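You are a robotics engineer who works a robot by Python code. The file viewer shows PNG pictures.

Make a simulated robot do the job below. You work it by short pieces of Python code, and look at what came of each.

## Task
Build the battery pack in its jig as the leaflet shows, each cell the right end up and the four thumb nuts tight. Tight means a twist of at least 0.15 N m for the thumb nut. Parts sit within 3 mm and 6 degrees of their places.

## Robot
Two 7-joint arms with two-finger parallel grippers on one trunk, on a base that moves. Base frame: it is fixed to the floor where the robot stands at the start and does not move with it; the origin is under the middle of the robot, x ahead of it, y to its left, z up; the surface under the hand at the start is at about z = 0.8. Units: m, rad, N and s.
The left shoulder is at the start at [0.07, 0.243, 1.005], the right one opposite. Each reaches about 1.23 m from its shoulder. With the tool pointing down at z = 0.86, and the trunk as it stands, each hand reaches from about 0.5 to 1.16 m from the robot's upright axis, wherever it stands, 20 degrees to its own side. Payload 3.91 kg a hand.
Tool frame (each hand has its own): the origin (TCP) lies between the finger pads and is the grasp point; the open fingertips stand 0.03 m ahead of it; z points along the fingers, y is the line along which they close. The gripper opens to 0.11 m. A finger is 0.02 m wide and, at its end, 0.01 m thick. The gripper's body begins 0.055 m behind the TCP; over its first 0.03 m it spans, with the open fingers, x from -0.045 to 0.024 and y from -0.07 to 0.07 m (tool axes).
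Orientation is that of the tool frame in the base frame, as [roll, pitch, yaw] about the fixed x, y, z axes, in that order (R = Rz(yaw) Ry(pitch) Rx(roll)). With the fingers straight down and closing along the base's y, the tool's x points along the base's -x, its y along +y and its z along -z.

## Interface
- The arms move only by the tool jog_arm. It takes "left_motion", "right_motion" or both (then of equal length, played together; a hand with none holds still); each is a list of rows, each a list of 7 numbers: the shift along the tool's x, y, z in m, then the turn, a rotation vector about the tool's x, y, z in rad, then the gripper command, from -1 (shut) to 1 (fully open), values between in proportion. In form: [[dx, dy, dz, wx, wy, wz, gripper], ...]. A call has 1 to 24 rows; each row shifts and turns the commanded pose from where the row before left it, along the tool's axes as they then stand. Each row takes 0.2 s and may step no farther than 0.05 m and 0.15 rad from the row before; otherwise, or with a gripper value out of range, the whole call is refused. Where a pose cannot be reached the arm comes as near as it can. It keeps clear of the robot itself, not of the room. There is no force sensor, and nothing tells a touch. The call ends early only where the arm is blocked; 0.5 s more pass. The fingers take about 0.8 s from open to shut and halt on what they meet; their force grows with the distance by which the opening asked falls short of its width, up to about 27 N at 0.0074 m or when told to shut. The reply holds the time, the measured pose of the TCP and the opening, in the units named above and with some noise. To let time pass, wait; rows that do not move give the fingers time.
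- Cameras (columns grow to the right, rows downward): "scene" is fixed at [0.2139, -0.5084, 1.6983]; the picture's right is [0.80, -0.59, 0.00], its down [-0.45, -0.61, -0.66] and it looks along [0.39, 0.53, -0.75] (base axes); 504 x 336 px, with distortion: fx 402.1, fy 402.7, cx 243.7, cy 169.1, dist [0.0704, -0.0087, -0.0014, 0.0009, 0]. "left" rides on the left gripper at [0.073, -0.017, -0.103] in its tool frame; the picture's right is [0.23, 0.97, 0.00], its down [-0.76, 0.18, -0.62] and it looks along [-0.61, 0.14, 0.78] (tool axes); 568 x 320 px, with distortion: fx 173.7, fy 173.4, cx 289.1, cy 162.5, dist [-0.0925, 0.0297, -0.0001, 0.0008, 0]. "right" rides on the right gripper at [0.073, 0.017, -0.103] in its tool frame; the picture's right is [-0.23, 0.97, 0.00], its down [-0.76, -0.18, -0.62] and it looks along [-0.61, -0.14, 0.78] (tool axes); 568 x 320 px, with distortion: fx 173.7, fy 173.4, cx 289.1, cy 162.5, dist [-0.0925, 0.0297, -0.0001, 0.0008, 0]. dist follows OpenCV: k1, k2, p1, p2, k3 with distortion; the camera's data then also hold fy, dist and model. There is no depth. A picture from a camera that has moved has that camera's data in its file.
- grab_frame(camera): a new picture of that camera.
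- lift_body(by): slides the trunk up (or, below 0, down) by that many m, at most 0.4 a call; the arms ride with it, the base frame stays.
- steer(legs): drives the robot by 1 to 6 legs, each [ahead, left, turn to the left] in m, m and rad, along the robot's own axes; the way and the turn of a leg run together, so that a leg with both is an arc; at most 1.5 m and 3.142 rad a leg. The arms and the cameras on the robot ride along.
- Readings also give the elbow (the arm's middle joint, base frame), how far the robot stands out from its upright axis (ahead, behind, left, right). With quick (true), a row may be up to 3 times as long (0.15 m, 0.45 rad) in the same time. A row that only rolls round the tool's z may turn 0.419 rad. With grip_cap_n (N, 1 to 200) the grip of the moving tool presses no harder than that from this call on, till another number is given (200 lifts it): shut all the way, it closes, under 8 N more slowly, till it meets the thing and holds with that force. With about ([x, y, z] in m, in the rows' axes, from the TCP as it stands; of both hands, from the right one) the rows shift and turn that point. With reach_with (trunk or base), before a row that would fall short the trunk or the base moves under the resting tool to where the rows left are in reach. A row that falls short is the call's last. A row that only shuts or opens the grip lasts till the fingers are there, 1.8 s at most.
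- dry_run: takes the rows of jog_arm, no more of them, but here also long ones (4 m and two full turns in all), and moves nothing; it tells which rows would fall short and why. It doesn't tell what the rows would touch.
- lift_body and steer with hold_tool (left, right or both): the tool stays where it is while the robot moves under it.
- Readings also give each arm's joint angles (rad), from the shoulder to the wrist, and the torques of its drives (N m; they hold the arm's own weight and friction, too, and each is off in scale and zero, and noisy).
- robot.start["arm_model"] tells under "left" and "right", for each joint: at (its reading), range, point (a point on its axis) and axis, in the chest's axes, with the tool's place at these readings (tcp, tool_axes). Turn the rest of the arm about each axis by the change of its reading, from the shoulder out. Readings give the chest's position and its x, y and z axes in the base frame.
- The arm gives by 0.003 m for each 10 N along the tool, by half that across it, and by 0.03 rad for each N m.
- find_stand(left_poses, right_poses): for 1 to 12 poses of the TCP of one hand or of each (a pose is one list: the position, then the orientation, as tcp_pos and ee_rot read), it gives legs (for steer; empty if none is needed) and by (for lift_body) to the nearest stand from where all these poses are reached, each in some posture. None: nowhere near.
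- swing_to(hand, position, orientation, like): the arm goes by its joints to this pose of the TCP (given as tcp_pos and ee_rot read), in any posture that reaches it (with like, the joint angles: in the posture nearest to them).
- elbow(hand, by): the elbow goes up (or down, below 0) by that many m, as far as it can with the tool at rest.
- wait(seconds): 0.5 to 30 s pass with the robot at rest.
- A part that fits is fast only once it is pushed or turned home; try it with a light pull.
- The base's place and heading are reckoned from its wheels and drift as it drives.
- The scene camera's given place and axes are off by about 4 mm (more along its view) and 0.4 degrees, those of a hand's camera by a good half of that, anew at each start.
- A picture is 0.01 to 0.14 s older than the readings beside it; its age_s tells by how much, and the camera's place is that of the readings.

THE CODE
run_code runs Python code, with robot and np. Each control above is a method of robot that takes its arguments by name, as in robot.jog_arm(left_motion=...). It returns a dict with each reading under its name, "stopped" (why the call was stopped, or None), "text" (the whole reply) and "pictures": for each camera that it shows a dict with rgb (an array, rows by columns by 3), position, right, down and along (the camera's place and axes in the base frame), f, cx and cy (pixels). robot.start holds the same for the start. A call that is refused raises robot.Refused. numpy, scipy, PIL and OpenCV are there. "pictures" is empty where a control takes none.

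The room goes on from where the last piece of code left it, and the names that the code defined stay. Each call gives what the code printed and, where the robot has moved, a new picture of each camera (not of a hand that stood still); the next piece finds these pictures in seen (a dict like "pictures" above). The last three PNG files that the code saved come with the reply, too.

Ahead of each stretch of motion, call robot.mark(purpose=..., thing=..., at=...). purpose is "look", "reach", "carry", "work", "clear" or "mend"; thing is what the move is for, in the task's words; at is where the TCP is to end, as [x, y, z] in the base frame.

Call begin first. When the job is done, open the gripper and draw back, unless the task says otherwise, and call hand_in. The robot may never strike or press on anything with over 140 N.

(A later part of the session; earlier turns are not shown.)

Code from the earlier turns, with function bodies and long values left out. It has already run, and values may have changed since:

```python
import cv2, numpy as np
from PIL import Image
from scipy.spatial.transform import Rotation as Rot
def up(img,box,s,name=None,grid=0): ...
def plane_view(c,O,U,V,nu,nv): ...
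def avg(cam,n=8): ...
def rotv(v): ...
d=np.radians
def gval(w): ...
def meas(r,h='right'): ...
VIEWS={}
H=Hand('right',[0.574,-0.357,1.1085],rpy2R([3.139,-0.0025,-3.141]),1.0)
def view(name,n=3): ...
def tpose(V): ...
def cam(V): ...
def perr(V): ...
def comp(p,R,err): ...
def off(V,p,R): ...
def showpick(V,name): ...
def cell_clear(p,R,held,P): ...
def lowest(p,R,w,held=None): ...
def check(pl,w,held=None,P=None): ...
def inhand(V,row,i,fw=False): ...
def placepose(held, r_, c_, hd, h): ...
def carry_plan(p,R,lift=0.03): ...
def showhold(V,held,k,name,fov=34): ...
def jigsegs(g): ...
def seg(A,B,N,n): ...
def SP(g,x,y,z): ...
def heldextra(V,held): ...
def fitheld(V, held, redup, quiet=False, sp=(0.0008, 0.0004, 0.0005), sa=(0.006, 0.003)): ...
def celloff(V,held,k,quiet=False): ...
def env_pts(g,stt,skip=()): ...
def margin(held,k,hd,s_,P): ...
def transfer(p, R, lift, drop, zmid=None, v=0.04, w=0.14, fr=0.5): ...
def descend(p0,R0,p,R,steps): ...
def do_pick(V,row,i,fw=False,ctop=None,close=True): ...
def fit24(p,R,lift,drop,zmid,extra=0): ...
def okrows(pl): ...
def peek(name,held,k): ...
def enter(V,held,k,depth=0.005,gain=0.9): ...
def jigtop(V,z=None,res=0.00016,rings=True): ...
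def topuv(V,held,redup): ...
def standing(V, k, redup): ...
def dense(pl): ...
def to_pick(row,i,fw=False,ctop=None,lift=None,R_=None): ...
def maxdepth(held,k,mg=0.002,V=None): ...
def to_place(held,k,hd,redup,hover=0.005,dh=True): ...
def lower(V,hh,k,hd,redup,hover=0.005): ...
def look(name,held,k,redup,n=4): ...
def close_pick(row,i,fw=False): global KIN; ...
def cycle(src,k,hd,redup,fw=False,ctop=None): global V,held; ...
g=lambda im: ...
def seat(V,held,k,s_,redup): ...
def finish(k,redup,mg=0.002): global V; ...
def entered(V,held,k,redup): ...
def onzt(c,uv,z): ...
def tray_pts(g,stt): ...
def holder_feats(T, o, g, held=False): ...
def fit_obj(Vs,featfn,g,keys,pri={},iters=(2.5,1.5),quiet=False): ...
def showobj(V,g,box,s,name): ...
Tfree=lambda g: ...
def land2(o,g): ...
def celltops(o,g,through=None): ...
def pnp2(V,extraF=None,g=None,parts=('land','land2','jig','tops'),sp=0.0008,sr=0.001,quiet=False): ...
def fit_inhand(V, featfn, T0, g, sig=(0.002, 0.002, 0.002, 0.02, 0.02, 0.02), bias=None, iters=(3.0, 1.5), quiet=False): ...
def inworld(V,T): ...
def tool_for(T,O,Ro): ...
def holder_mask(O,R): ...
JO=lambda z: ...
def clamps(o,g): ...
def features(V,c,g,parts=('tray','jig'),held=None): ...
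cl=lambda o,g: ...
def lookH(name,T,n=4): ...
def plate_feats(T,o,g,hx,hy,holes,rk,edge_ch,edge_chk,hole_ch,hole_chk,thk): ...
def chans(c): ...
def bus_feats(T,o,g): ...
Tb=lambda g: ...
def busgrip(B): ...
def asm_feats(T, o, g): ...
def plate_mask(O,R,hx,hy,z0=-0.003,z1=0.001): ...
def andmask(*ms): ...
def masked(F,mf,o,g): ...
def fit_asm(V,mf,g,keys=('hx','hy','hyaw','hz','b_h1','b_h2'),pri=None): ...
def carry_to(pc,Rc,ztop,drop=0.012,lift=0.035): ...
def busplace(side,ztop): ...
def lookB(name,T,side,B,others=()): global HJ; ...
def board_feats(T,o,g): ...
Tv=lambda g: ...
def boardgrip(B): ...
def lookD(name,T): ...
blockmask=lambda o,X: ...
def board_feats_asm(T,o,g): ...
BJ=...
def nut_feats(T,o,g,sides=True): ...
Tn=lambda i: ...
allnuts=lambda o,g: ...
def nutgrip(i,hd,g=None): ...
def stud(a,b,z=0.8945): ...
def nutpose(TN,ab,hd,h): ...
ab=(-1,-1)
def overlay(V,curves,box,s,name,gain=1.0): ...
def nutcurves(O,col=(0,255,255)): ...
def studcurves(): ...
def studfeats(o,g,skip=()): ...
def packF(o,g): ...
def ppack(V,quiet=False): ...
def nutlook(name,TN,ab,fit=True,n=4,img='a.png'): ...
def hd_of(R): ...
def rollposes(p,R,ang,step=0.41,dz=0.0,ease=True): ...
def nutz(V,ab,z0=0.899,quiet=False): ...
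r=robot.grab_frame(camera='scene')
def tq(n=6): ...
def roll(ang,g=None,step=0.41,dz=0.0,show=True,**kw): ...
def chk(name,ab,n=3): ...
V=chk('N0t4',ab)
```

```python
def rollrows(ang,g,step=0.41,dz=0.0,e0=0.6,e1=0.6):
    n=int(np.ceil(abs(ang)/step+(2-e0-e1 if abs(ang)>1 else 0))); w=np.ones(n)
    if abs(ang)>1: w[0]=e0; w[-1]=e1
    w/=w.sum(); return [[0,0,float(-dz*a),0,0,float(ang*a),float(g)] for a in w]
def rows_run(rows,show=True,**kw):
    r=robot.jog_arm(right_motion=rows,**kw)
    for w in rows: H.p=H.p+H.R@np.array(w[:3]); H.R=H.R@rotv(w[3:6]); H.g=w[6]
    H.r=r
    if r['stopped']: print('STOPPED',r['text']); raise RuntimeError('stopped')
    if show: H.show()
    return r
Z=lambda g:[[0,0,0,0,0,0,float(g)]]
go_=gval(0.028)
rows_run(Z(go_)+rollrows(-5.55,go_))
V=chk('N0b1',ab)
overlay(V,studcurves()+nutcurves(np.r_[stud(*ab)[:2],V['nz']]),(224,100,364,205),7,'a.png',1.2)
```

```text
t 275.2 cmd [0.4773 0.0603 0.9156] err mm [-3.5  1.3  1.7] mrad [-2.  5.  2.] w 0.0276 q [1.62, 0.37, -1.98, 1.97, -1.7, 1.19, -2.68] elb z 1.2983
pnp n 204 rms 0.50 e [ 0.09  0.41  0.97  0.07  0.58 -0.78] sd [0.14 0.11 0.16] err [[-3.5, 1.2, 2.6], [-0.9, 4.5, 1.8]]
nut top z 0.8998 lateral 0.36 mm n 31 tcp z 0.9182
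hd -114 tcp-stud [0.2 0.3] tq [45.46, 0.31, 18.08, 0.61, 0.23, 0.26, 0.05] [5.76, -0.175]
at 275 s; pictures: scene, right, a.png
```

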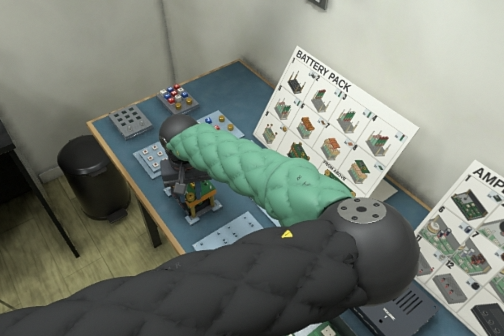

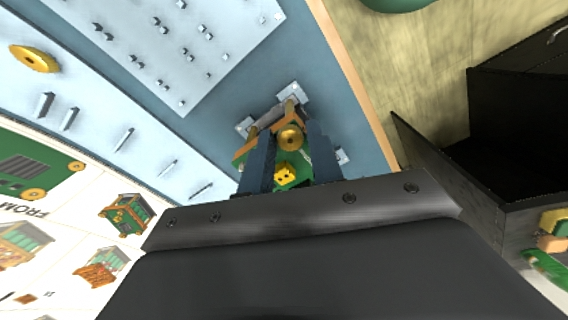

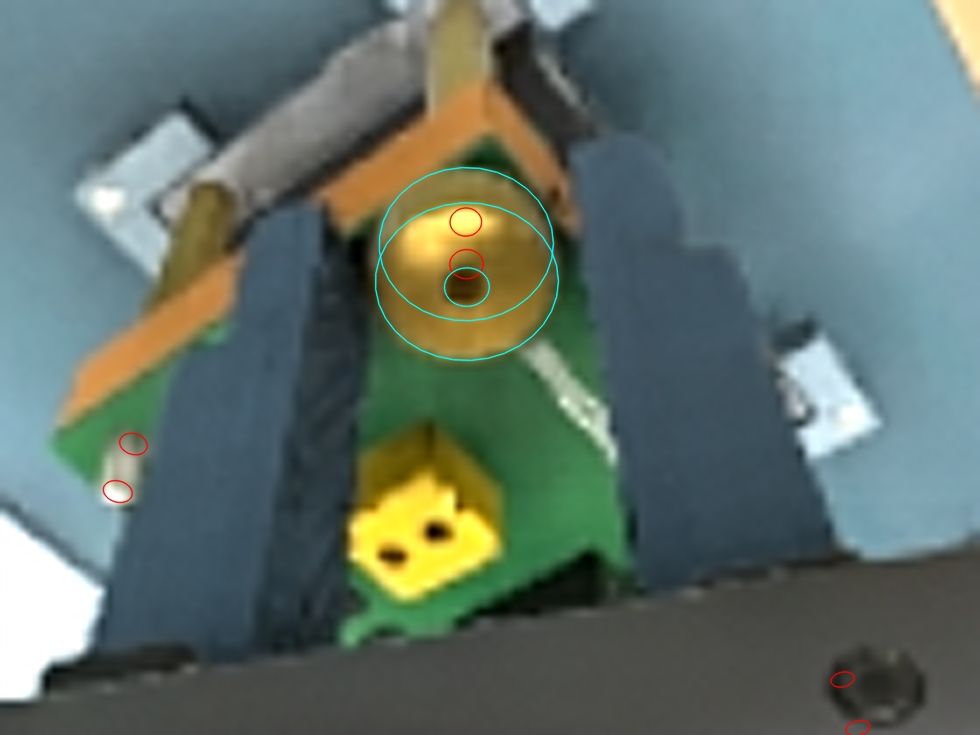

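```python
rows_run(Z(-1)+rollrows(5.55,-1,dz=-0.0003))
V=chk('N0s2',ab)
```

```text
t 279.4 cmd [0.4773 0.0603 0.9153] err mm [-3.5  1.6  2.3] mrad [-7. -0.  2.] w 0.02 q [1.31, 0.43, -1.64, 1.97, -1.87, 1.51, 2.81] elb z 1.1581
pnp n 240 rms 0.89 e [-0.65  0.31  0.74 -0.64 -2.88 -0.29] sd [0.11 0.09 0.12] err [[-4.0, 1.5, 2.8], [-8.6, -3.1, 0.2]]
nut top z 0.8983 lateral 0.28 mm n 23 tcp z 0.9181
hd -72 tcp-stud [-0.3  0.6] tq [41.77, -0.53, 17.36, 4.56, 0.49, 0.1, -0.08] [0.175, -5.76]
at 279 s; pictures: scene, right
```

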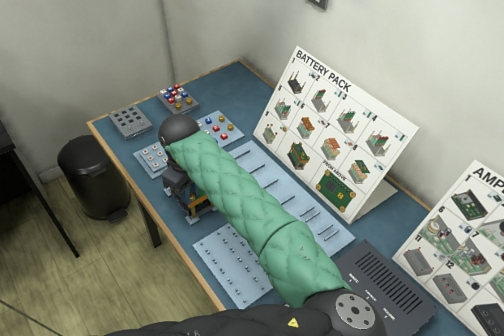

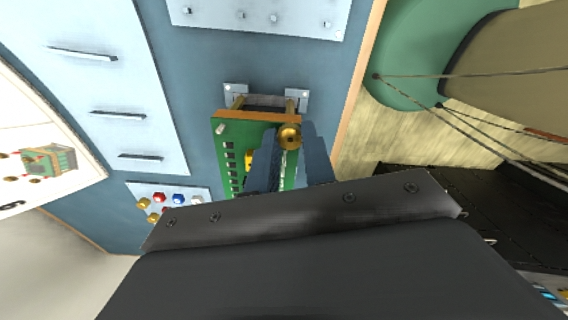

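```python
rows_run(Z(go_)+rollrows(-5.55,go_))
V=chk('N0b2',ab)
rows_run(Z(-1)+rollrows(2.72,-1,dz=-0.0002))
V=chk('N0s3',ab)
```

```text
t 283.3 cmd [0.4773 0.0603 0.9153] err mm [-3.1  1.4  1.6] mrad [-0.  1.  1.] w 0.0281 q [1.61, 0.36, -1.98, 1.97, -1.7, 1.19, -2.68] elb z 1.3065
pnp n 205 rms 0.48 e [-0.93  0.07  1.1   0.11  0.83  0.49] sd [0.15 0.11 0.17] err [[-3.3, 1.5, 2.2], [-0.8, 2.4, 0.6]]
nut top z 0.8992 lateral 0.59 mm n 29 tcp z 0.9176
hd -114 tcp-stud [0.4 0.5] tq [44.7, -0.01, 17.64, 0.55, 0.22, 0.21, -0.01] [5.76, -0.175]
t 286.0 cmd [0.4773 0.0603 0.9151] err mm [-3.  -0.7  2.7] mrad [-7.  1. -0.] w 0.02 q [1.5, 0.4, -1.85, 1.97, -1.77, 1.32, 0.03] elb z 1.2481
pnp n 126 rms 0.67 e [ 0.05  1.04  0.59 -3.69  4.53 -0.34] sd [0.09 0.17 0.13] err [[-3.3, 1.3, 2.8], [-9.8, 5.3, -2.4]]
nut top z 0.8974 lateral 0.15 mm n 23 tcp z 0.9179
hd 91 tcp-stud [0.3 0.4] tq [43.62, -2.62, 19.6, 1.54, -0.12, -0.84, 0.04] [3.316, -2.967]
at 286 s; pictures: scene, right
```

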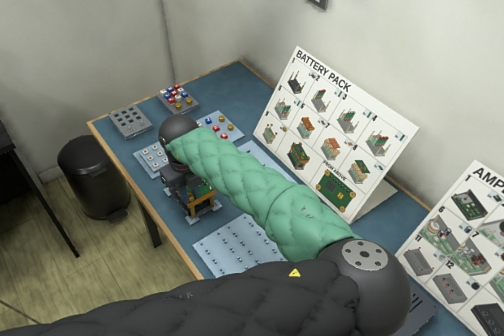

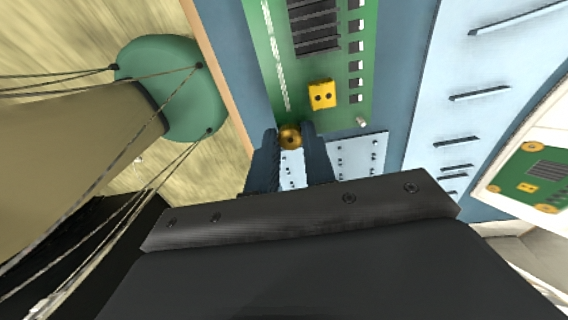

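```python
rows_run(rollrows(2.83,-1,dz=-0.0002))
V=chk('N0s3b',ab)
```

```text
t 288.0 cmd [0.4773 0.0603 0.9149] err mm [-2.8  0.9  3.4] mrad [-3. -0. -3.] w 0.02 q [1.31, 0.44, -1.64, 1.97, -1.87, 1.5, 2.81] elb z 1.1615
pnp n 240 rms 0.79 e [-1.21  0.79 -0.4  -0.47 -1.03  1.11] sd [0.1  0.09 0.11] err [[-4.0, 1.1, 2.8], [-4.3, -0.7, -2.0]]
nut top z 0.8982 lateral 0.16 mm n 14 tcp z 0.9177
hd -72 tcp-stud [-0.4  0.2] tq [43.64, -1.6, 19.37, 5.46, 0.28, -0.37, -0.08] [0.175, -5.76]
at 288 s; pictures: scene, right
```

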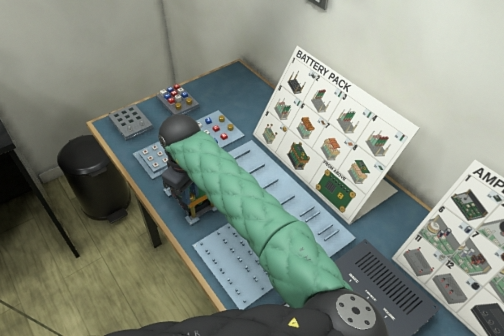

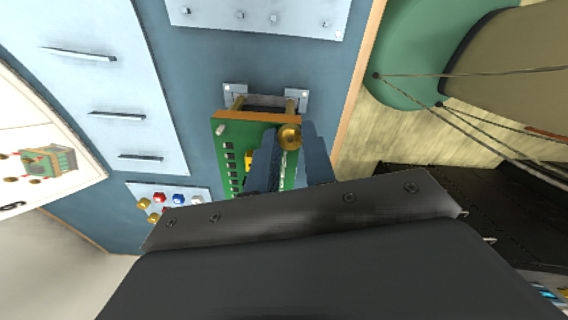

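```python
def nuttop(V,ab,z,res=0.0001,half=0.013):
    s=stud(*ab,z); n=int(2*half/res)
    return plane_view(cam(V),s+[half,half,0],[0,-res,0],[-res,0,0],n,n)
V=view('N0s3c',10); ppack(V); V['nz']=nutz(V,ab,0.898)
rowsim=[]
for names in (['N0t4','N0s2','N0s3c'],['N0in4','N0b1','N0b2'],['N0t1','N0s3','N0s3']):
    ims=[]
    for nm in names:
        W=VIEWS[nm]; z=nutz(W,ab,0.899,True); im=nuttop(W,ab,z).astype(np.float32); im=np.clip(im*(170/np.percentile(im[60:200,60:200,0],60)),0,255).astype(np.uint8); ims.append(im)
    rowsim.append(np.hstack(ims))
Image.fromarray(np.vstack(rowsim)).save('a.png')
```

```text
pnp n 240 rms 0.78 e [-1.2   0.79 -0.38 -0.51 -1.04  0.94] sd [0.1  0.09 0.11] err [[-4.0, 1.1, 2.8], [-4.4, -0.7, -2.2]]
nut top z 0.8981 lateral 0.27 mm n 15 tcp z 0.9177
at 288 s; pictures: a.png
```

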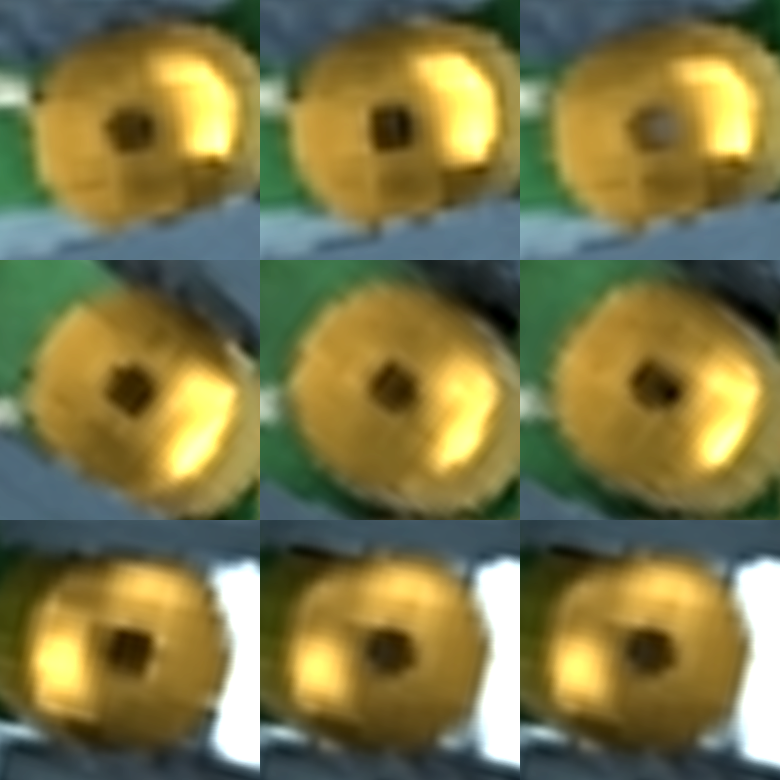

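```python
rows_run(Z(go_)+rollrows(-5.55,go_))
V=chk('N0b3',ab)
rows_run(Z(-1)+rollrows(2.72,-1,dz=-0.0001))
V=chk('N0s4',ab)
```

```text
t 291.9 cmd [0.4773 0.0603 0.9149] err mm [-3.   1.1  3.3] mrad [ 1. -2. -1.] w 0.0278 q [1.61, 0.36, -1.99, 1.97, -1.71, 1.18, -2.67] elb z 1.3073
pnp n 204 rms 0.58 e [-0.56  0.87  0.44  0.36  1.19  0.17] sd [0.18 0.11 0.18] err [[-3.9, 1.6, 2.8], [-0.3, 0.7, -0.9]]
nut top z 0.8986 lateral 0.54 mm n 27 tcp z 0.9177
hd -114 tcp-stud [-0.3  0.6] tq [44.64, 1.09, 17.74, 0.75, 0.09, 0.18, 0.0] [5.76, -0.175]
t 294.8 cmd [0.4773 0.0603 0.9148] err mm [-2.7  0.1  2.7] mrad [ -6.   1. -11.] w 0.0197 q [1.49, 0.4, -1.85, 1.97, -1.77, 1.32, 0.03] elb z 1.2474
pnp n 126 rms 0.71 e [-0.64  1.18 -0.13 -5.81  4.65  0.7 ] sd [0.1  0.19 0.14] err [[-3.3, 1.4, 2.4], [-11.1, 4.9, -9.5]]
nut top z 0.8968 lateral 0.09 mm n 19 tcp z 0.9172
hd 91 tcp-stud [0.4 0.4] tq [46.14, -0.79, 19.94, 0.82, -0.41, -0.17, -0.36] [3.316, -2.967]
at 295 s; pictures: scene, right
```

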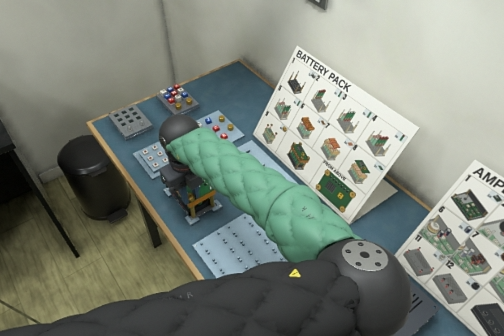

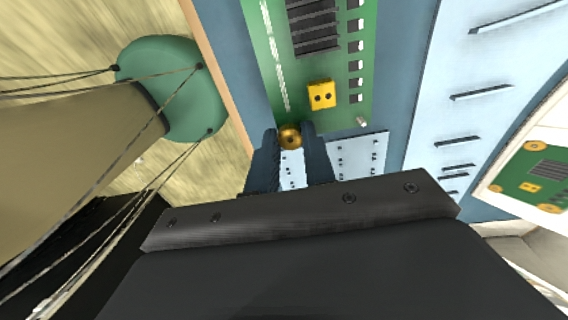

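```python
rows_run([[0,0,0,0,0,a,-1.0] for a in (0.04,0.04,0.025,0.012,0.005)])
V=chk('N0s5',ab)
overlay(V,[],(244,110,344,180),9,'a.png',1.2)
```

```text
t 295.9 cmd [0.4773 0.0603 0.9148] err mm [-2.8  0.1  2.7] mrad [-5.  3. -2.] w 0.0197 q [1.48, 0.41, -1.84, 1.97, -1.78, 1.33, 0.14] elb z 1.2414
pnp n 139 rms 0.71 e [-0.6   1.08 -0.05 -5.54  3.42  0.53] sd [0.09 0.18 0.14] err [[-3.2, 1.5, 2.4], [-10.8, 6.4, -2.4]]
nut top z 0.8968 lateral 0.13 mm n 18 tcp z 0.9172
hd 84 tcp-stud [0.4 0.5] tq [46.06, 0.81, 20.54, 0.64, -0.76, -0.4, -0.07] [2.967, -3.142]
at 296 s; pictures: scene, right, a.png
```

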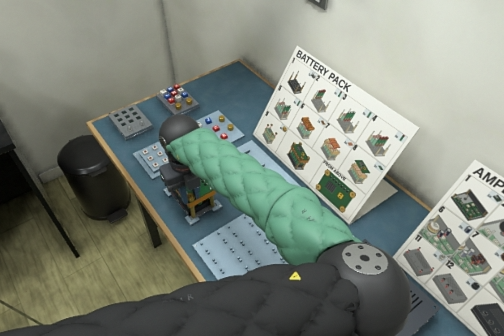

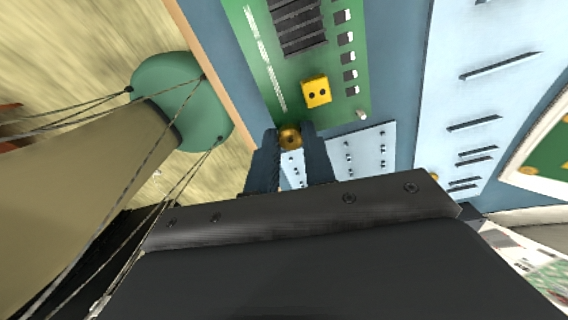

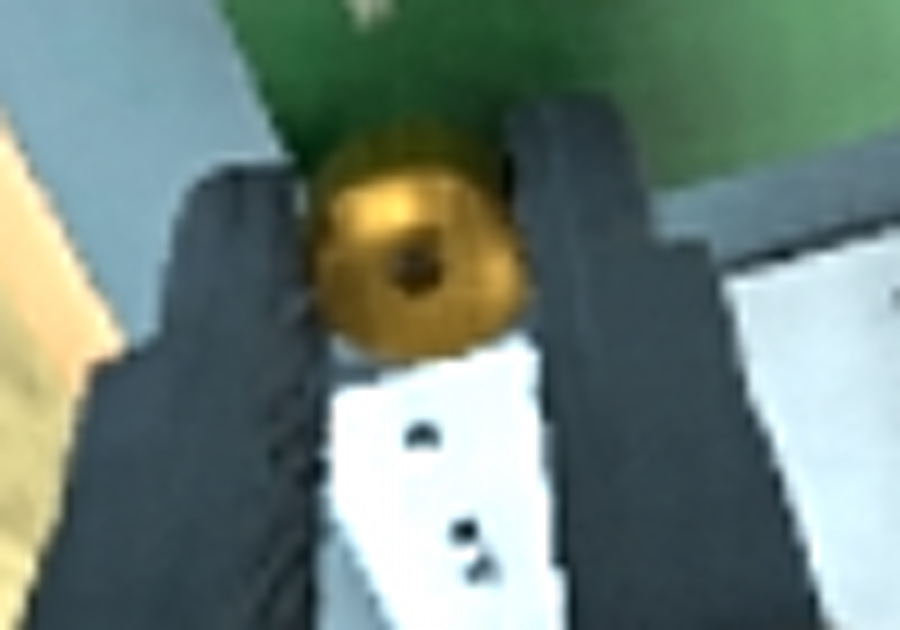

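```python
rowsx=[]
for nm,W in VIEWS.items():
    if 'r' in W and 'cmd' in W and 'right_joint torques' in W['r']:
        pm,Rm=meas(W['r']); e=Rot.from_matrix(W['cmd'][1].T@Rm).as_rotvec()
        rowsx.append((nm,W['r']['right_joint torques'][6],round(e[2]*1e3,1)))
a=np.array([[x[1],x[2]] for x in rowsx]); print(a.mean(0),a.std(0),np.corrcoef(a.T)[0,1])
print([x for x in rowsx if abs(x[1]+0.035)>0.1 or abs(x[2])>4])
print([x for x in rowsx if x[0].startswith('N0')])
```

```text
[-0.02708333  0.93680556] [0.04703537 3.15479676] -0.20256983003722454
[('pre1', -0.04, np.float64(5.9)), ('g1d', -0.07, np.float64(4.3)), ('in11', -0.05, np.float64(4.4)), ('top21', -0.01, np.float64(6.2)), ('hov21', 0.02, np.float64(9.1)), ('in21', -0.03, np.float64(10.5)), ('at02', -0.02, np.float64(4.6)), ('in12', -0.1, np.float64(7.2)), ('st12', -0.03, np.float64(5.1)), ('at10', -0.05, np.float64(5.0)), ('hov22', -0.06, np.float64(4.8)), ('in22', -0.02, np.float64(4.8)), ('st22', 0.0, np.float64(4.8)), ('rel22', -0.07, np.float64(6.2)), ('rel03', -0.01, np.float64(-4.6)), ('top13', -0.03, np.float64(-4.1)), ('top23', 0.07, np.float64(-3.4)), ('gr15', -0.04, np.float64(4.7)), ('hov04', -0.08, np.float64(-6.1)), ('in04', -0.02, np.float64(-5.4)), ('st04', -0.14, np.float64(-6.1)), ('in24', -0.03, np.float64(4.4)), ('Hpre', -0.03, np.float64(-5.2)), ('Hgrip', 0.0, np.float64(-4.1)), ('B2hov', -0.02, np.float64(4.9)), ('B2in', 0.02, np.float64(4.9)), ('B2rel', 0.03, np.float64(-4.1)), ('Dpre', 0.01, np.float64(-5.4)), ('Dhov', -0.03, np.float64(-5.5)), ('N0t3', -0.03, np.float64(4.3)), ('N0s4', -0.36, np.float64(11.3))]
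[('N0pre', 0.01, np.float64(1.1)), ('N0at', -0.02, np.float64(0.9)), ('N0grip', 0.0, np.float64(0.9)), ('N0top', 0.0, np.float64(-0.1)), ('N0hov', -0.04, np.float64(-0.6)), ('N0in', -0.06, np.float64(-0.6)), ('N0in2', 0.02, np.float64(-0.6)), ('N0in3', -0.05, np.float64(1.4)), ('N0in4', -0.11, np.float64(1.4)), ('N0t1', -0.02, np.float64(2.3)), ('N0t2', -0.07, np.float64(2.3)), ('N0t3', -0.03, np.float64(4.3)), ('N0t4', -0.01, np.float64(0.3)), ('N0b1', 0.05, np.float64(-1.9)), ('N0s2', -0.08, np.float64(-1.7)), ('N0b2', -0.01, np.float64(-0.9)), ('N0s3', 0.04, np.float64(0.3)), ('N0s3b', -0.08, np.float64(3.3)), ('N0s3c', -0.08, np.float64(3.3)), ('N0b3', 0.0, np.float64(1.1)), ('N0s4', -0.36, np.float64(11.3)), ('N0s5', -0.07, np.float64(2.3))]
at 296 s; pictures: none, as the robot has not moved
```

```python
def yawerr():
    pm,Rm=meas(H.r); return Rot.from_matrix(H.R.T@Rm).as_rotvec()[2]*1e3
for k in range(3):
    t0=H.r['time_s']
    rows_run([[0,0,0,0,0,a,-1.0] for a in (0.17,0.09,0.03)],show=False)
    T7=H.r['right_joint torques'][6]
    print('dt %.1f hd %.0f T7 %.2f yaw %.1f w %.4f'%(H.r['time_s']-t0,hd_of(H.R),T7,yawerr(),H.r['right_grip_width']),H.r['right_joint torques'])
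    if T7>0.2: break
V=chk('N0s6',ab)
```

```text
dt 0.9 hd 67 T7 -0.26 yaw 1.3 w 0.0197 [46.46, -1.34, 21.57, 1.73, -0.27, -0.63, -0.26]
dt 0.8 hd 50 T7 0.00 yaw 6.3 w 0.0197 [45.31, -1.26, 20.72, 1.52, -0.43, -0.78, 0.0]
dt 1.2 hd 34 T7 -0.08 yaw 10.3 w 0.0197 [45.2, -2.72, 20.81, 3.77, 0.17, -0.56, -0.08]
pnp n 246 rms 0.87 e [-0.78  0.09  0.09 -1.03  2.13  0.12] sd [0.08 0.07 0.08] err [[-2.9, 0.7, 2.5], [-8.7, 1.2, -10.7]]
nut top z 0.8967 lateral -0.22 mm n 16 tcp z 0.9174
hd 34 tcp-stud [ 0.7 -0.3] tq [45.2, -2.72, 20.81, 3.77, 0.17, -0.56, -0.08] [2.094, -4.014]
at 299 s; pictures: scene, right
```

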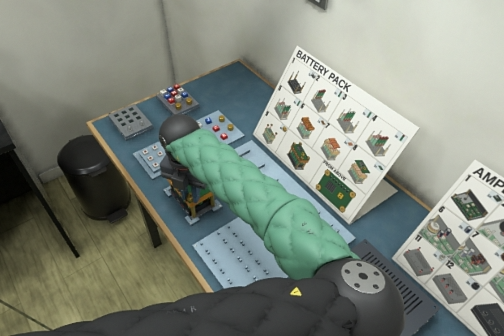

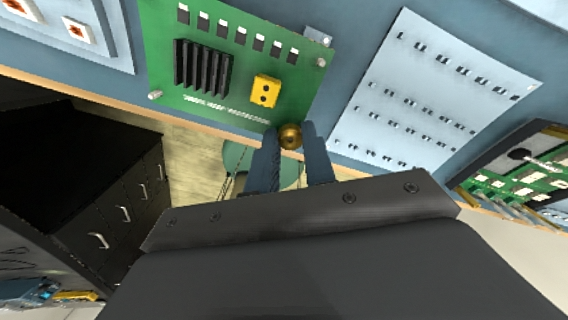

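```python
for k in range(5):
    t0=H.r['time_s']
    rows_run([[0,0,0,0,0,0.01,-1.0]],show=False)
    T7=H.r['right_joint torques'][6]
    print('dt %.1f hd %.1f T7 %.2f yaw %.1f w %.4f'%(H.r['time_s']-t0,hd_of(H.R),T7,yawerr(),H.r['right_grip_width']),H.r['right_joint torques'],H.r['right_joint angles'])
```

```text
dt 0.6 hd 33.2 T7 0.02 yaw 3.3 w 0.0197 [45.67, -2.33, 20.62, 3.12, 0.11, -0.41, 0.02] [1.421, 0.421, -1.775, 1.972, -1.819, 1.386, 1.016]
dt 0.7 hd 32.6 T7 -0.08 yaw 8.3 w 0.0197 [45.49, -0.03, 20.63, 2.66, -0.22, -0.4, -0.08] [1.421, 0.419, -1.773, 1.97, -1.819, 1.389, 1.028]
dt 0.5 hd 32.0 T7 0.03 yaw 3.3 w 0.0197 [46.64, -1.02, 20.96, 2.49, -0.35, -0.49, 0.03] [1.421, 0.419, -1.772, 1.967, -1.812, 1.391, 1.03]
dt 0.5 hd 31.5 T7 -0.05 yaw 5.3 w 0.0197 [46.01, -1.47, 21.58, 2.9, -0.08, -0.37, -0.05] [1.419, 0.421, -1.772, 1.97, -1.817, 1.389, 1.042]
dt 0.5 hd 30.9 T7 -0.02 yaw 4.3 w 0.0197 [46.3, -0.54, 21.25, 2.46, -0.28, -0.71, -0.02] [1.419, 0.417, -1.77, 1.967, -1.813, 1.395, 1.052]
at 302 s; pictures: scene
```

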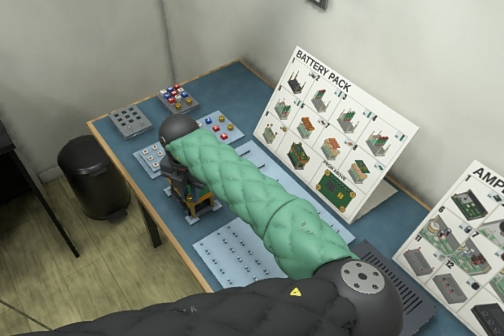

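```python
rem=d(hd_of(H.R)+72)
rows_run([[0,0,0,0,0,a*rem/1.8,-1.0] for a in (0.25,0.4,0.4,0.4,0.22,0.09,0.04)])
print('T7',H.r['right_joint torques'][6],yawerr())
V=chk('N0s7',ab,6)
ims=[]
for nm in ['N0t4','N0s2','N0s3c','N0s7']:
    W=VIEWS[nm]; im=nuttop(W,ab,0.898).astype(np.float32); ims.append(np.clip(im*(170/np.percentile(im[60:200,60:200,0],60)),0,255).astype(np.uint8))
Image.fromarray(np.hstack(ims)).save('a.png')
```

```text
t 303.3 cmd [0.4773 0.0603 0.9148] err mm [-2.9  1.5  2.1] mrad [-4.  2. -0.] w 0.0197 q [1.29, 0.44, -1.63, 1.97, -1.88, 1.51, 2.81] elb z 1.1545
T7 -0.04 0.36267652132186806
pnp n 239 rms 0.85 e [-1.42  0.19  0.03 -0.01 -1.75  0.22] sd [0.11 0.09 0.12] err [[-3.9, 1.1, 2.2], [-3.3, 0.4, 0.9]]
nut top z 0.8976 lateral 0.23 mm n 17 tcp z 0.9170
hd -72 tcp-stud [-0.2  0.2] tq [43.82, -1.52, 19.86, 5.02, 0.08, -0.19, -0.04] [0.175, -5.76]
at 303 s; pictures: scene, right, a.png
```

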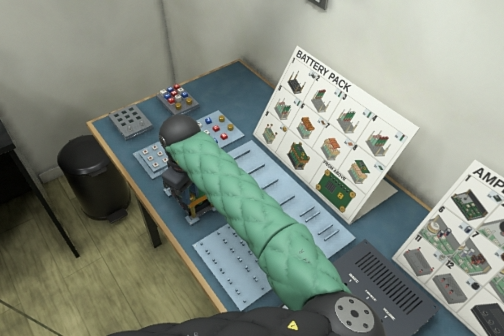

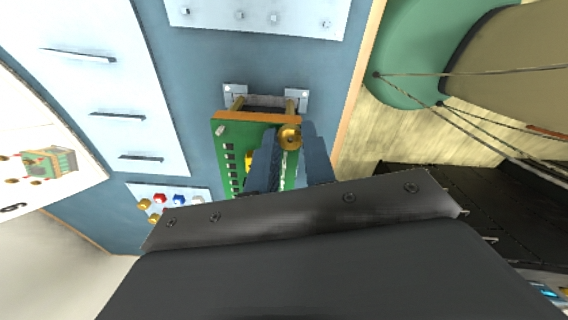

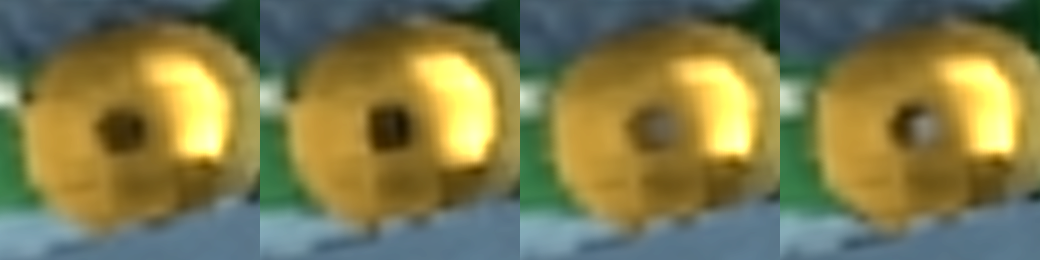

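```python
def softrows(ang,g=-1.0,dz=0.0):
    tail=[0.2,0.08,0.03]; rest=ang-sum(tail); n=max(1,int(np.ceil(rest/0.41+0.4))); w=np.ones(n); w[0]=0.6
    a=list(rest*w/w.sum())+tail
    return [[0,0,float(-dz*x/ang),0,0,float(x),float(g)] for x in a]
def T7(): return H.r['right_joint torques'][6]
rows_run(Z(go_)+rollrows(-5.55,go_))
V=chk('N0b4',ab)
rows_run(Z(-1)+softrows(1.85,dz=-0.0001)); print('T7',T7(),yawerr())
if T7()<0.12:
    rows_run(softrows(1.85,dz=-0.0001)); print('T7',T7(),yawerr())
V=chk('N0s8',ab)
```

```text
t 307.4 cmd [0.4773 0.0603 0.9148] err mm [-4.6  2.4  2.6] mrad [-3.  2.  1.] w 0.0279 q [1.61, 0.36, -1.99, 1.97, -1.71, 1.19, -2.67] elb z 1.3072
pnp n 206 rms 0.46 e [ 0.22 -0.03  0.76 -0.15  0.24 -0.59] sd [0.13 0.11 0.16] err [[-3.7, 1.5, 3.0], [-4.3, 2.2, -0.6]]
nut top z 0.8980 lateral 0.42 mm n 19 tcp z 0.9179
hd -114 tcp-stud [-0.1  0.5] tq [44.32, 0.61, 17.94, 0.5, 0.06, 0.21, -0.01] [5.76, -0.175]
t 310.3 cmd [0.4773 0.0603 0.9147] err mm [-3.5  0.3  2.1] mrad [-8. -2. -1.] w 0.02 q [1.55, 0.39, -1.9, 1.97, -1.75, 1.27, -0.83] elb z 1.2709
T7 0.02 1.371102630124362
t 312.4 cmd [0.4773 0.0603 0.9146] err mm [-4.2  1.5  2.1] mrad [-4.  2.  1.] w 0.02 q [1.43, 0.42, -1.79, 1.97, -1.81, 1.37, 1.0] elb z 1.2186
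T7 0.11 -0.6438986884548673
pnp n 243 rms 1.17 e [ 0.73  0.11  0.75 -2.77  7.01 -0.36] sd [0.1  0.09 0.09] err [[-3.4, 1.2, 2.7], [-5.2, 9.4, -0.5]]
nut top z 0.8968 lateral 0.39 mm n 15 tcp z 0.9174
hd 34 tcp-stud [0.3 0.3] tq [45.78, -0.75, 20.85, 2.21, -0.36, -0.51, 0.11] [2.094, -4.014]
at 312 s; pictures: scene, right
```

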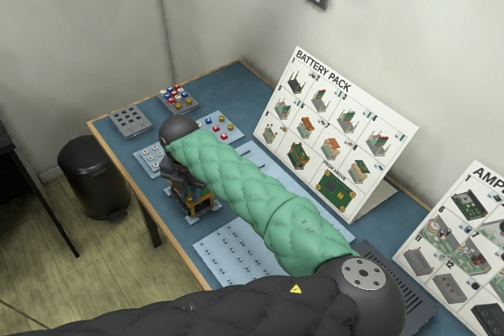

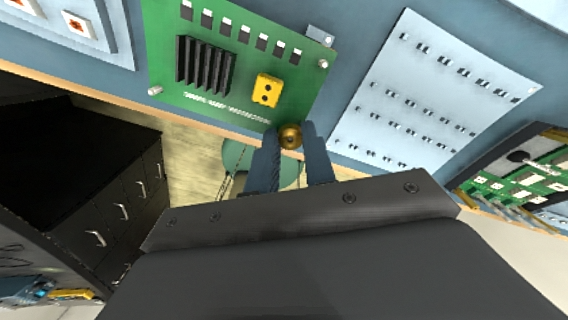

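```python
for k in range(4):
    t0=H.r['time_s']
    rows_run([[0,0,0,0,0,a,-1.0] for a in (0.15,0.07,0.025)],show=False)
    print('dt %.1f hd %.0f T7 %.2f yaw %.1f w %.4f'%(H.r['time_s']-t0,hd_of(H.R),T7(),yawerr(),H.r['right_grip_width']),H.r['right_joint torques'])
    if T7()>0.2: break
V=chk('N0s9',ab)
showobj(V,BJ,(0,0,568,220),2,'a.png')
```

```text
dt 1.0 hd 20 T7 0.08 yaw -1.6 w 0.0200 [46.04, -1.11, 21.14, 2.33, -0.53, -0.31, 0.08]
dt 0.8 hd 6 T7 -0.14 yaw -3.6 w 0.0200 [46.39, -0.77, 21.54, 2.35, -0.37, -0.51, -0.14]
dt 0.8 hd -8 T7 -0.04 yaw -2.6 w 0.0197 [45.66, 0.95, 20.59, 2.49, -0.42, -0.07, -0.04]
dt 1.1 hd -22 T7 0.03 yaw 3.4 w 0.0198 [45.72, 0.24, 20.44, 2.39, -0.51, 0.05, 0.03]
pnp n 375 rms 0.87 e [ 0.28 -0.09  1.41 -3.06  5.64  3.31] sd [0.09 0.06 0.09] err [[-3.8, 1.2, 3.2], [-6.2, 1.8, -0.2]]
nut top z 0.8981 lateral 0.43 mm n 21 tcp z 0.9178
hd -22 tcp-stud [-0.1  0.3] tq [45.72, 0.24, 20.44, 2.39, -0.51, 0.05, 0.03] [1.047, -4.887]
at 316 s; pictures: scene, right, a.png
```

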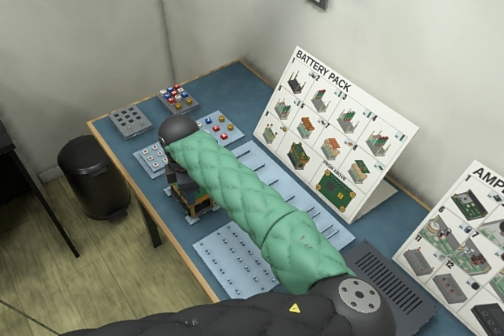

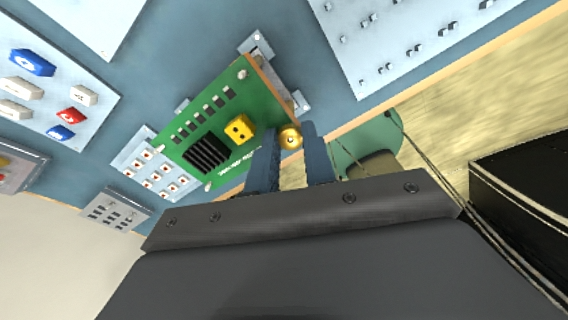

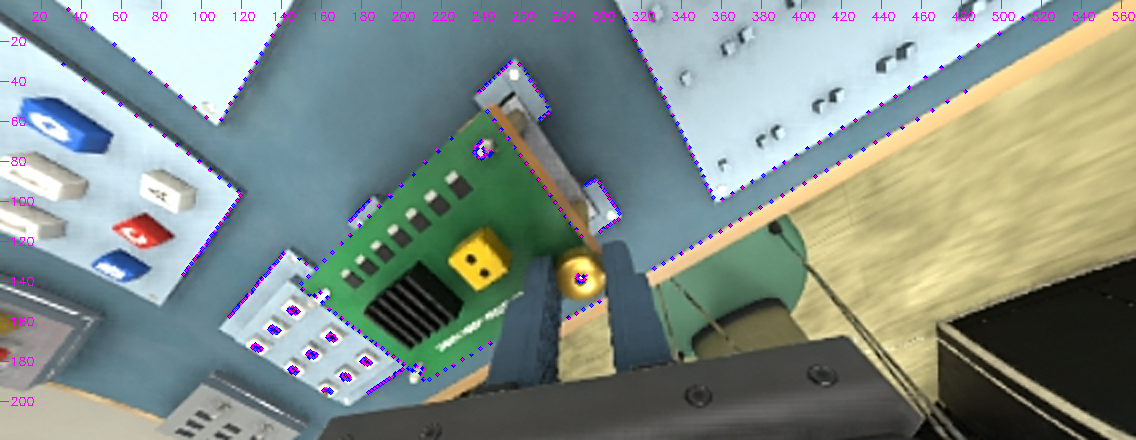

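```python
rem=d(hd_of(H.R)+72)
rows_run(softrows(rem)); print('T7',T7(),yawerr())
V=chk('N0s10',ab)
if T7()<0.15:
    rows_run(Z(go_)+rollrows(-5.55,go_))
    V=chk('N0b5',ab,5)
    ims=[]
    for nm in ['N0b1','N0b2','N0b3','N0b4','N0b5']:
        W=VIEWS[nm]; im=nuttop(W,ab,0.898,0.00012,0.014).astype(np.float32); ims.append(np.clip(im*(170/np.percentile(im[60:180,60:180,0],60)),0,255).astype(np.uint8))
    Image.fromarray(np.hstack(ims)).save('a.png')
```

```text
t 317.5 cmd [0.4773 0.0603 0.9146] err mm [-4.5  1.7  4.5] mrad [-2. -2. -7.] w 0.0206 q [1.29, 0.44, -1.63, 1.97, -1.89, 1.51, 2.82] elb z 1.1572
T7 -0.09 7.357729557280295
pnp n 240 rms 0.89 e [ 0.32 -0.09  0.98 -2.61  2.38  1.2 ] sd [0.13 0.11 0.13] err [[-3.9, 0.4, 4.2], [-5.2, 2.0, -6.0]]
nut top z 0.8981 lateral -0.20 mm n 16 tcp z 0.9188
hd -72 tcp-stud [-0.3 -0.5] tq [44.36, -1.17, 19.77, 4.13, -0.08, -0.17, -0.09] [0.175, -5.76]
t 321.6 cmd [0.4773 0.0603 0.9146] err mm [-3.3  1.5  3.1] mrad [-1.  1. -1.] w 0.0277 q [1.62, 0.36, -1.99, 1.97, -1.7, 1.18, -2.66] elb z 1.3073
pnp n 203 rms 0.49 e [-0.24  0.4   0.13  0.09  0.4  -0.76] sd [0.13 0.11 0.15] err [[-3.2, 1.2, 3.1], [-2.2, 2.6, -2.5]]
nut top z 0.8971 lateral -0.41 mm n 21 tcp z 0.9177
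hd -114 tcp-stud [0.5 0.2] tq [45.36, 0.58, 17.74, 1.07, 0.13, 0.25, -0.02] [5.76, -0.175]
at 322 s; pictures: scene, right, a.png
```

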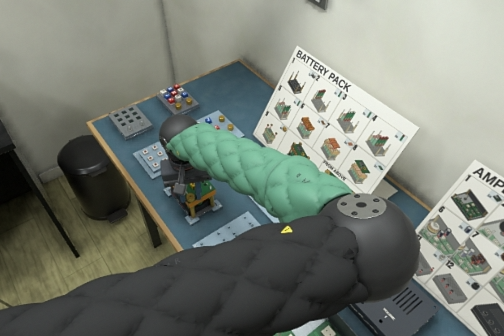

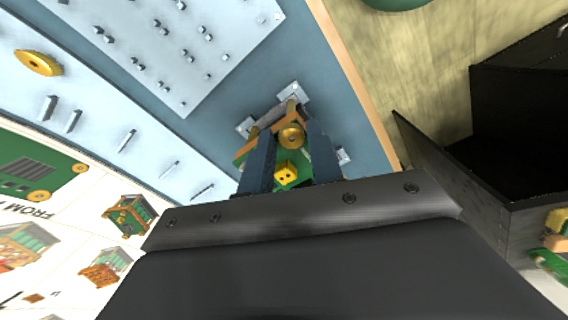

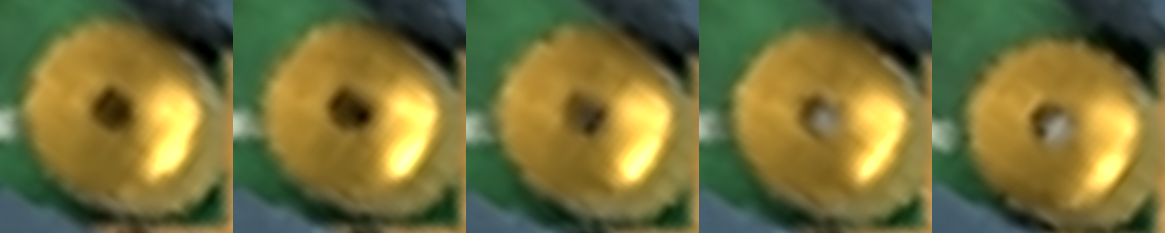

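```python
def packpose(V):
    V['maskfn']=blockmask; pnp2(V,parts=('land','land2','clamps'),quiet=True)
    g=fit_obj([V],lambda o,g:board_feats_asm(Tv,o,g),dict(BJ),['vx','vy','vyaw'],dict(vx=(BJ['vx'],0.002),vy=(BJ['vy'],0.002),vyaw=(BJ['vyaw'],0.02)),iters=(2.5,1.5),quiet=True)
    return np.array([g['vx']-BJ['vx'],g['vy']-BJ['vy'],g['vyaw']-BJ['vyaw']])*1e3,sum(m[1].sum() for m in V['oms'])
for nm in ['N0top','N0in4','N0t1','N0t2','N0t3','N0t4','N0b1','N0s2','N0b2','N0s3','N0s3b','N0b3','N0s4','N0s6','N0s7','N0b4','N0s8','N0s9','N0s10','N0b5']:
    o,n=packpose(VIEWS[nm]); print(nm,'hd %.0f'%hd_of(VIEWS[nm]['cmd'][1]),o.round(1),n,(VIEWS[nm]['e']*1e3).round(1))
a=up(VIEWS['N0b4']['rgb'],(224,80,364,200),5); b=up(VIEWS['N0b5']['rgb'],(224,80,364,200),5)
Image.fromarray(np.hstack([a,b])).save('a.png')
```

```text
N0top hd -115 [0.5 0.2 0.6] 25 [ 0.1 -0.4  0.2 -0.4 -0.2 -0.2]
N0in4 hd -115 [ 0.  -0.2  6. ] 10 [ 0.5  0.2  0.9  0.   0.1 -0.2]
N0t1 hd 90 [ 0.1 -0.4  4.4] 28 [-0.8 -1.   0.6 -0.4 -0.   0.2]
N0t2 hd 44 [ 0.2 -0.4  0.6] 39 [ 0.  -0.9  0.6  0.9  2.  -0.3]
N0t3 hd -2 [0.  0.2 1.5] 64 [ 0.5 -0.4  1.2 -0.2  0.4 -0.8]
N0t4 hd -72 [ 0.2 -0.3  6.6] 35 [ 0.2 -0.3  0.7  0.4 -0.1  1.8]
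N0b1 hd -114 [-0.  -0.2  4.2] 6 [ 0.1  0.4  1.   0.1  0.5 -0.8]
N0s2 hd -72 [ 0.1 -0.5  9.9] 34 [-0.2  0.1  1.   0.8 -0.1  0.3]
N0b2 hd -114 [-0.  -0.3  5.9] 6 [-0.9  0.   1.1  0.3  1.1  0.6]
N0s3 hd 91 [-0.7 -0.7 -2.2] 26 [-0.7  0.   0.2 -0.3  0.1  0.6]
N0s3b hd -72 [-0.1 -0.6  7.1] 34 [-1.   0.6 -0.3  0.6  0.2  1.5]
N0b3 hd -114 [ 0.  -0.4  6.2] 6 [-0.5  0.8  0.4  0.6  1.2  0.2]
N0s4 hd 91 [-0.7 -0.9 -1.6] 26 [-1.3 -0.  -0.4 -0.7  0.3  2.7]
N0s6 hd 34 [ 0.3 -0.6  6.2] 48 [-0.3 -0.5  0.   0.8  4.7  0.2]
N0s7 hd -72 [-0.1 -0.6  6.9] 35 [-1.1 -0.1  0.1  1.7  0.1  0.7]
N0b4 hd -114 [-0.  -0.4  4.3] 6 [ 0.2 -0.1  0.8  0.2  0.3 -0.5]
N0s8 hd 34 [-0.6 -0.6 -7. ] 45 [ 0.2 -0.6  0.6  0.2  2.1 -0.7]
N0s9 hd -22 [-1.1 -0.1 -9.6] 61 [-0.7 -0.2  1.  -2.3  0.3  2. ]
N0s10 hd -72 [-0.6 -0.8 -2.4] 35 [ 0.  -0.4  0.6 -0.6  0.7  1. ]
N0b5 hd -114 [-0.  -0.6 -2.6] 5 [-0.2  0.3  0.1  0.4  0.3 -0.7]
at 322 s; pictures: a.png
```

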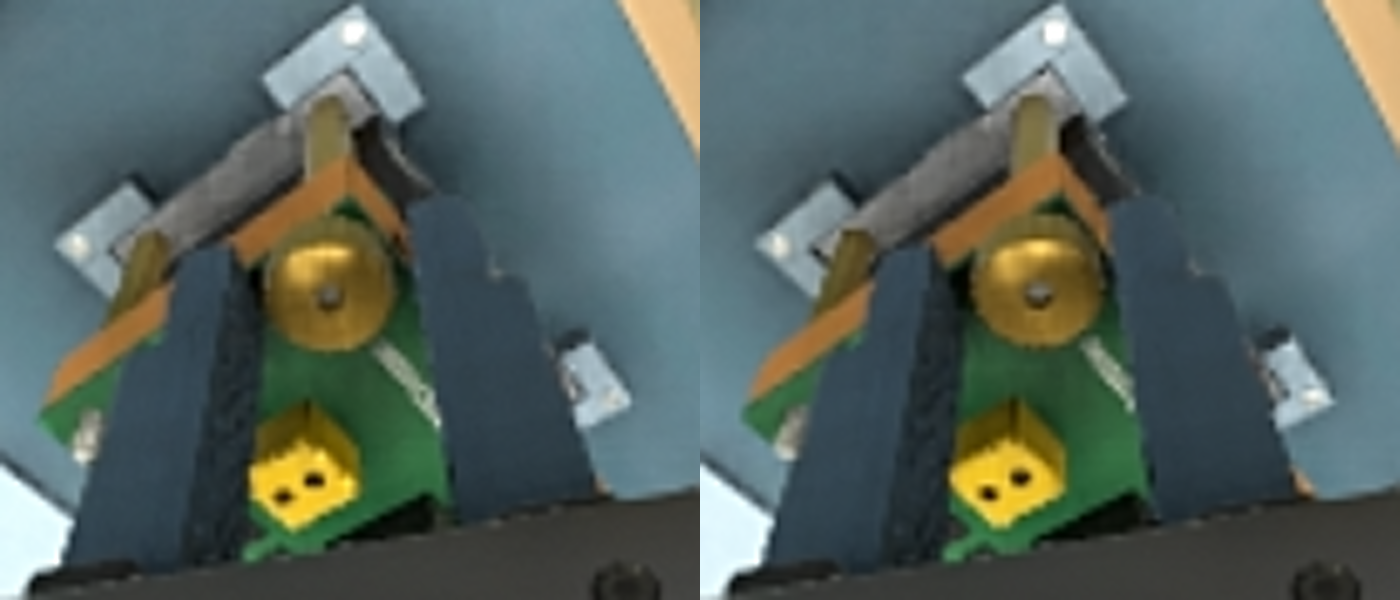

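```python
q=H.p+[-0.0007,0,0.0003]
H.run([(q,H.R),(q,H.R)],-1.0,grip_cap_n=15); H.grip(-1.0)
for k in range(6):
    t0=H.r['time_s']
    rows_run([[0,0,0,0,0,0.01,-1.0]],show=False)
    print('dt %.1f hd %.1f T7 %.2f yaw %.1f w %.4f'%(H.r['time_s']-t0,hd_of(H.R),T7(),yawerr(),H.r['right_grip_width']),H.r['right_joint torques'],H.r['right_joint angles'][6])
    if T7()>0.24: break
```

```text
t 322.5 cmd [0.4766 0.0603 0.9149] err mm [-3.3  2.3  3.1] mrad [-4.  4. -1.] w 0.0211 q [1.62, 0.36, -1.99, 1.97, -1.7, 1.18, -2.66] elb z 1.3064
t 322.8 cmd [0.4766 0.0603 0.9149] err mm [-3.3  2.4  3.1] mrad [-4.  4. -1.] w 0.0206 q [1.62, 0.36, -1.99, 1.97, -1.7, 1.19, -2.66] elb z 1.3063
dt 0.6 hd -114.6 T7 -0.02 yaw 1.2 w 0.0206 [44.47, -0.62, 17.81, 2.72, 0.73, 0.0, -0.02] -2.649
dt 0.5 hd -115.2 T7 -0.14 yaw 3.2 w 0.0206 [42.74, -0.72, 16.75, 2.74, 0.78, 0.18, -0.14] -2.639
dt 0.5 hd -115.7 T7 0.03 yaw 1.2 w 0.0209 [42.97, -0.67, 16.81, 2.82, 0.73, 0.25, 0.03] -2.63
dt 0.4 hd -116.3 T7 -0.16 yaw -0.8 w 0.0208 [42.51, -0.47, 17.01, 2.86, 0.72, 0.17, -0.16] -2.621
dt 0.4 hd -116.9 T7 -0.05 yaw 0.2 w 0.0208 [43.27, 1.42, 16.68, 1.16, 0.47, 0.48, -0.05] -2.613
dt 0.4 hd -117.4 T7 -0.16 yaw -0.8 w 0.0208 [43.64, 1.83, 16.56, 1.34, 0.31, 0.62, -0.16] -2.604
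at 326 s; pictures: scene, right
```

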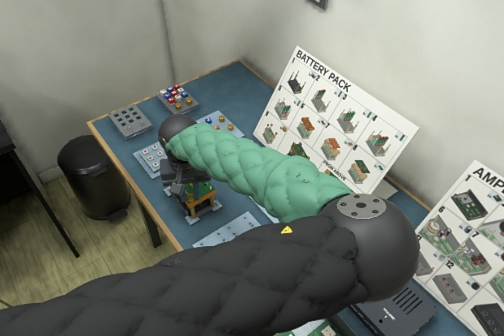

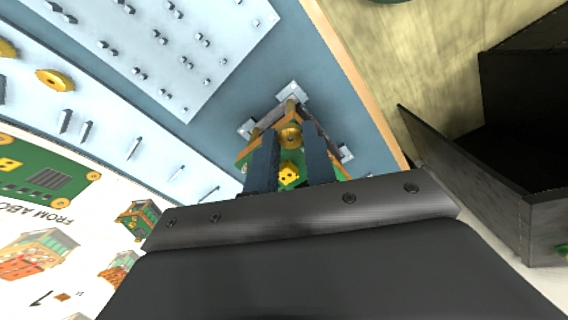

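```python
def st(t0): print('dt %.1f hd %.1f T7 %.2f yaw %.1f w %.4f z %.4f'%(H.r['time_s']-t0,hd_of(H.R),T7(),yawerr(),H.r['right_grip_width'],H.r['right_tcp_pos'][2]),H.r['right_joint torques'],H.r['right_joint angles'][6])
t0=H.r['time_s']; rows_run(Z(-1),show=False,grip_cap_n=200); st(t0)
for k in range(4):
    t0=H.r['time_s']
    rows_run([[0,0,0,0,0,a,-1.0] for a in (0.12,0.06,0.02)],show=False); st(t0)
    if T7()>0.24: break
V=chk('N0s11',ab); print(packpose(V))
```

```text
dt 0.4 hd -117.4 T7 -0.02 yaw 2.2 w 0.0204 z 0.9180 [44.08, 2.07, 16.02, 1.27, 0.22, 0.73, -0.02] -2.602
dt 0.9 hd -128.9 T7 -0.01 yaw 0.2 w 0.0197 z 0.9175 [44.8, 1.31, 17.72, -0.37, -0.02, 0.38, -0.01] -2.412
dt 1.0 hd -140.4 T7 0.02 yaw -1.8 w 0.0196 z 0.9175 [46.33, 1.43, 18.74, -0.61, -0.14, 0.43, 0.02] -2.211
dt 1.1 hd -151.8 T7 -0.14 yaw -1.8 w 0.0197 z 0.9175 [46.96, 0.66, 19.36, -0.89, 0.05, 0.01, -0.14] -2.007
dt 1.0 hd -163.3 T7 0.10 yaw -1.8 w 0.0197 z 0.9175 [45.54, -0.75, 20.08, 0.72, 0.19, -0.35, 0.1] -1.812
pnp n 331 rms 0.83 e [-0.09  0.45  0.69 -3.81  0.21 -0.43] sd [0.1  0.12 0.1 ] err [[-3.7, 2.2, 3.4], [-7.4, 2.1, -0.2]]
nut top z 0.8956 lateral -0.76 mm n 19 tcp z 0.9183
hd -163 tcp-stud [-0.7  1.2] tq [45.54, -0.75, 20.08, 0.72, 0.19, -0.35, 0.1] [4.887, -1.047]
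(array([ -1.30739866,  -0.11021125, -21.0003442 ]), np.int64(21))
at 330 s; pictures: scene, right
```

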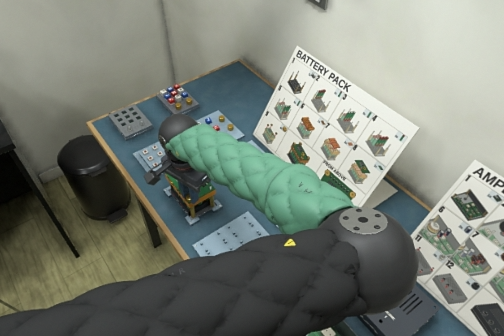

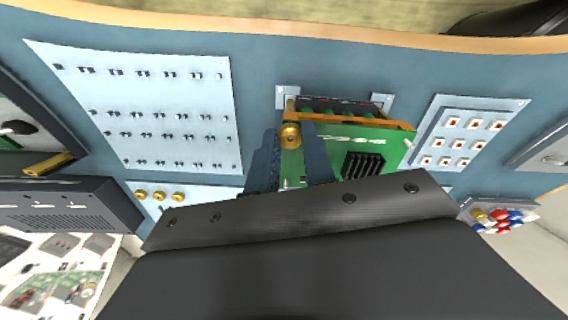

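```python
V=view('N0s11',10); packpose(V)
up(V['rgb']*1.15,(255,75,435,195),6,'a.png')
up(V['rgb']*1.3,(268,95,318,160),14,'b.png')
sc=avg('scene',8); up(sc['rgb'],(150,140,240,235),9,'c.png')
```

```text
at 330 s; pictures: a.png, b.png, c.png
```

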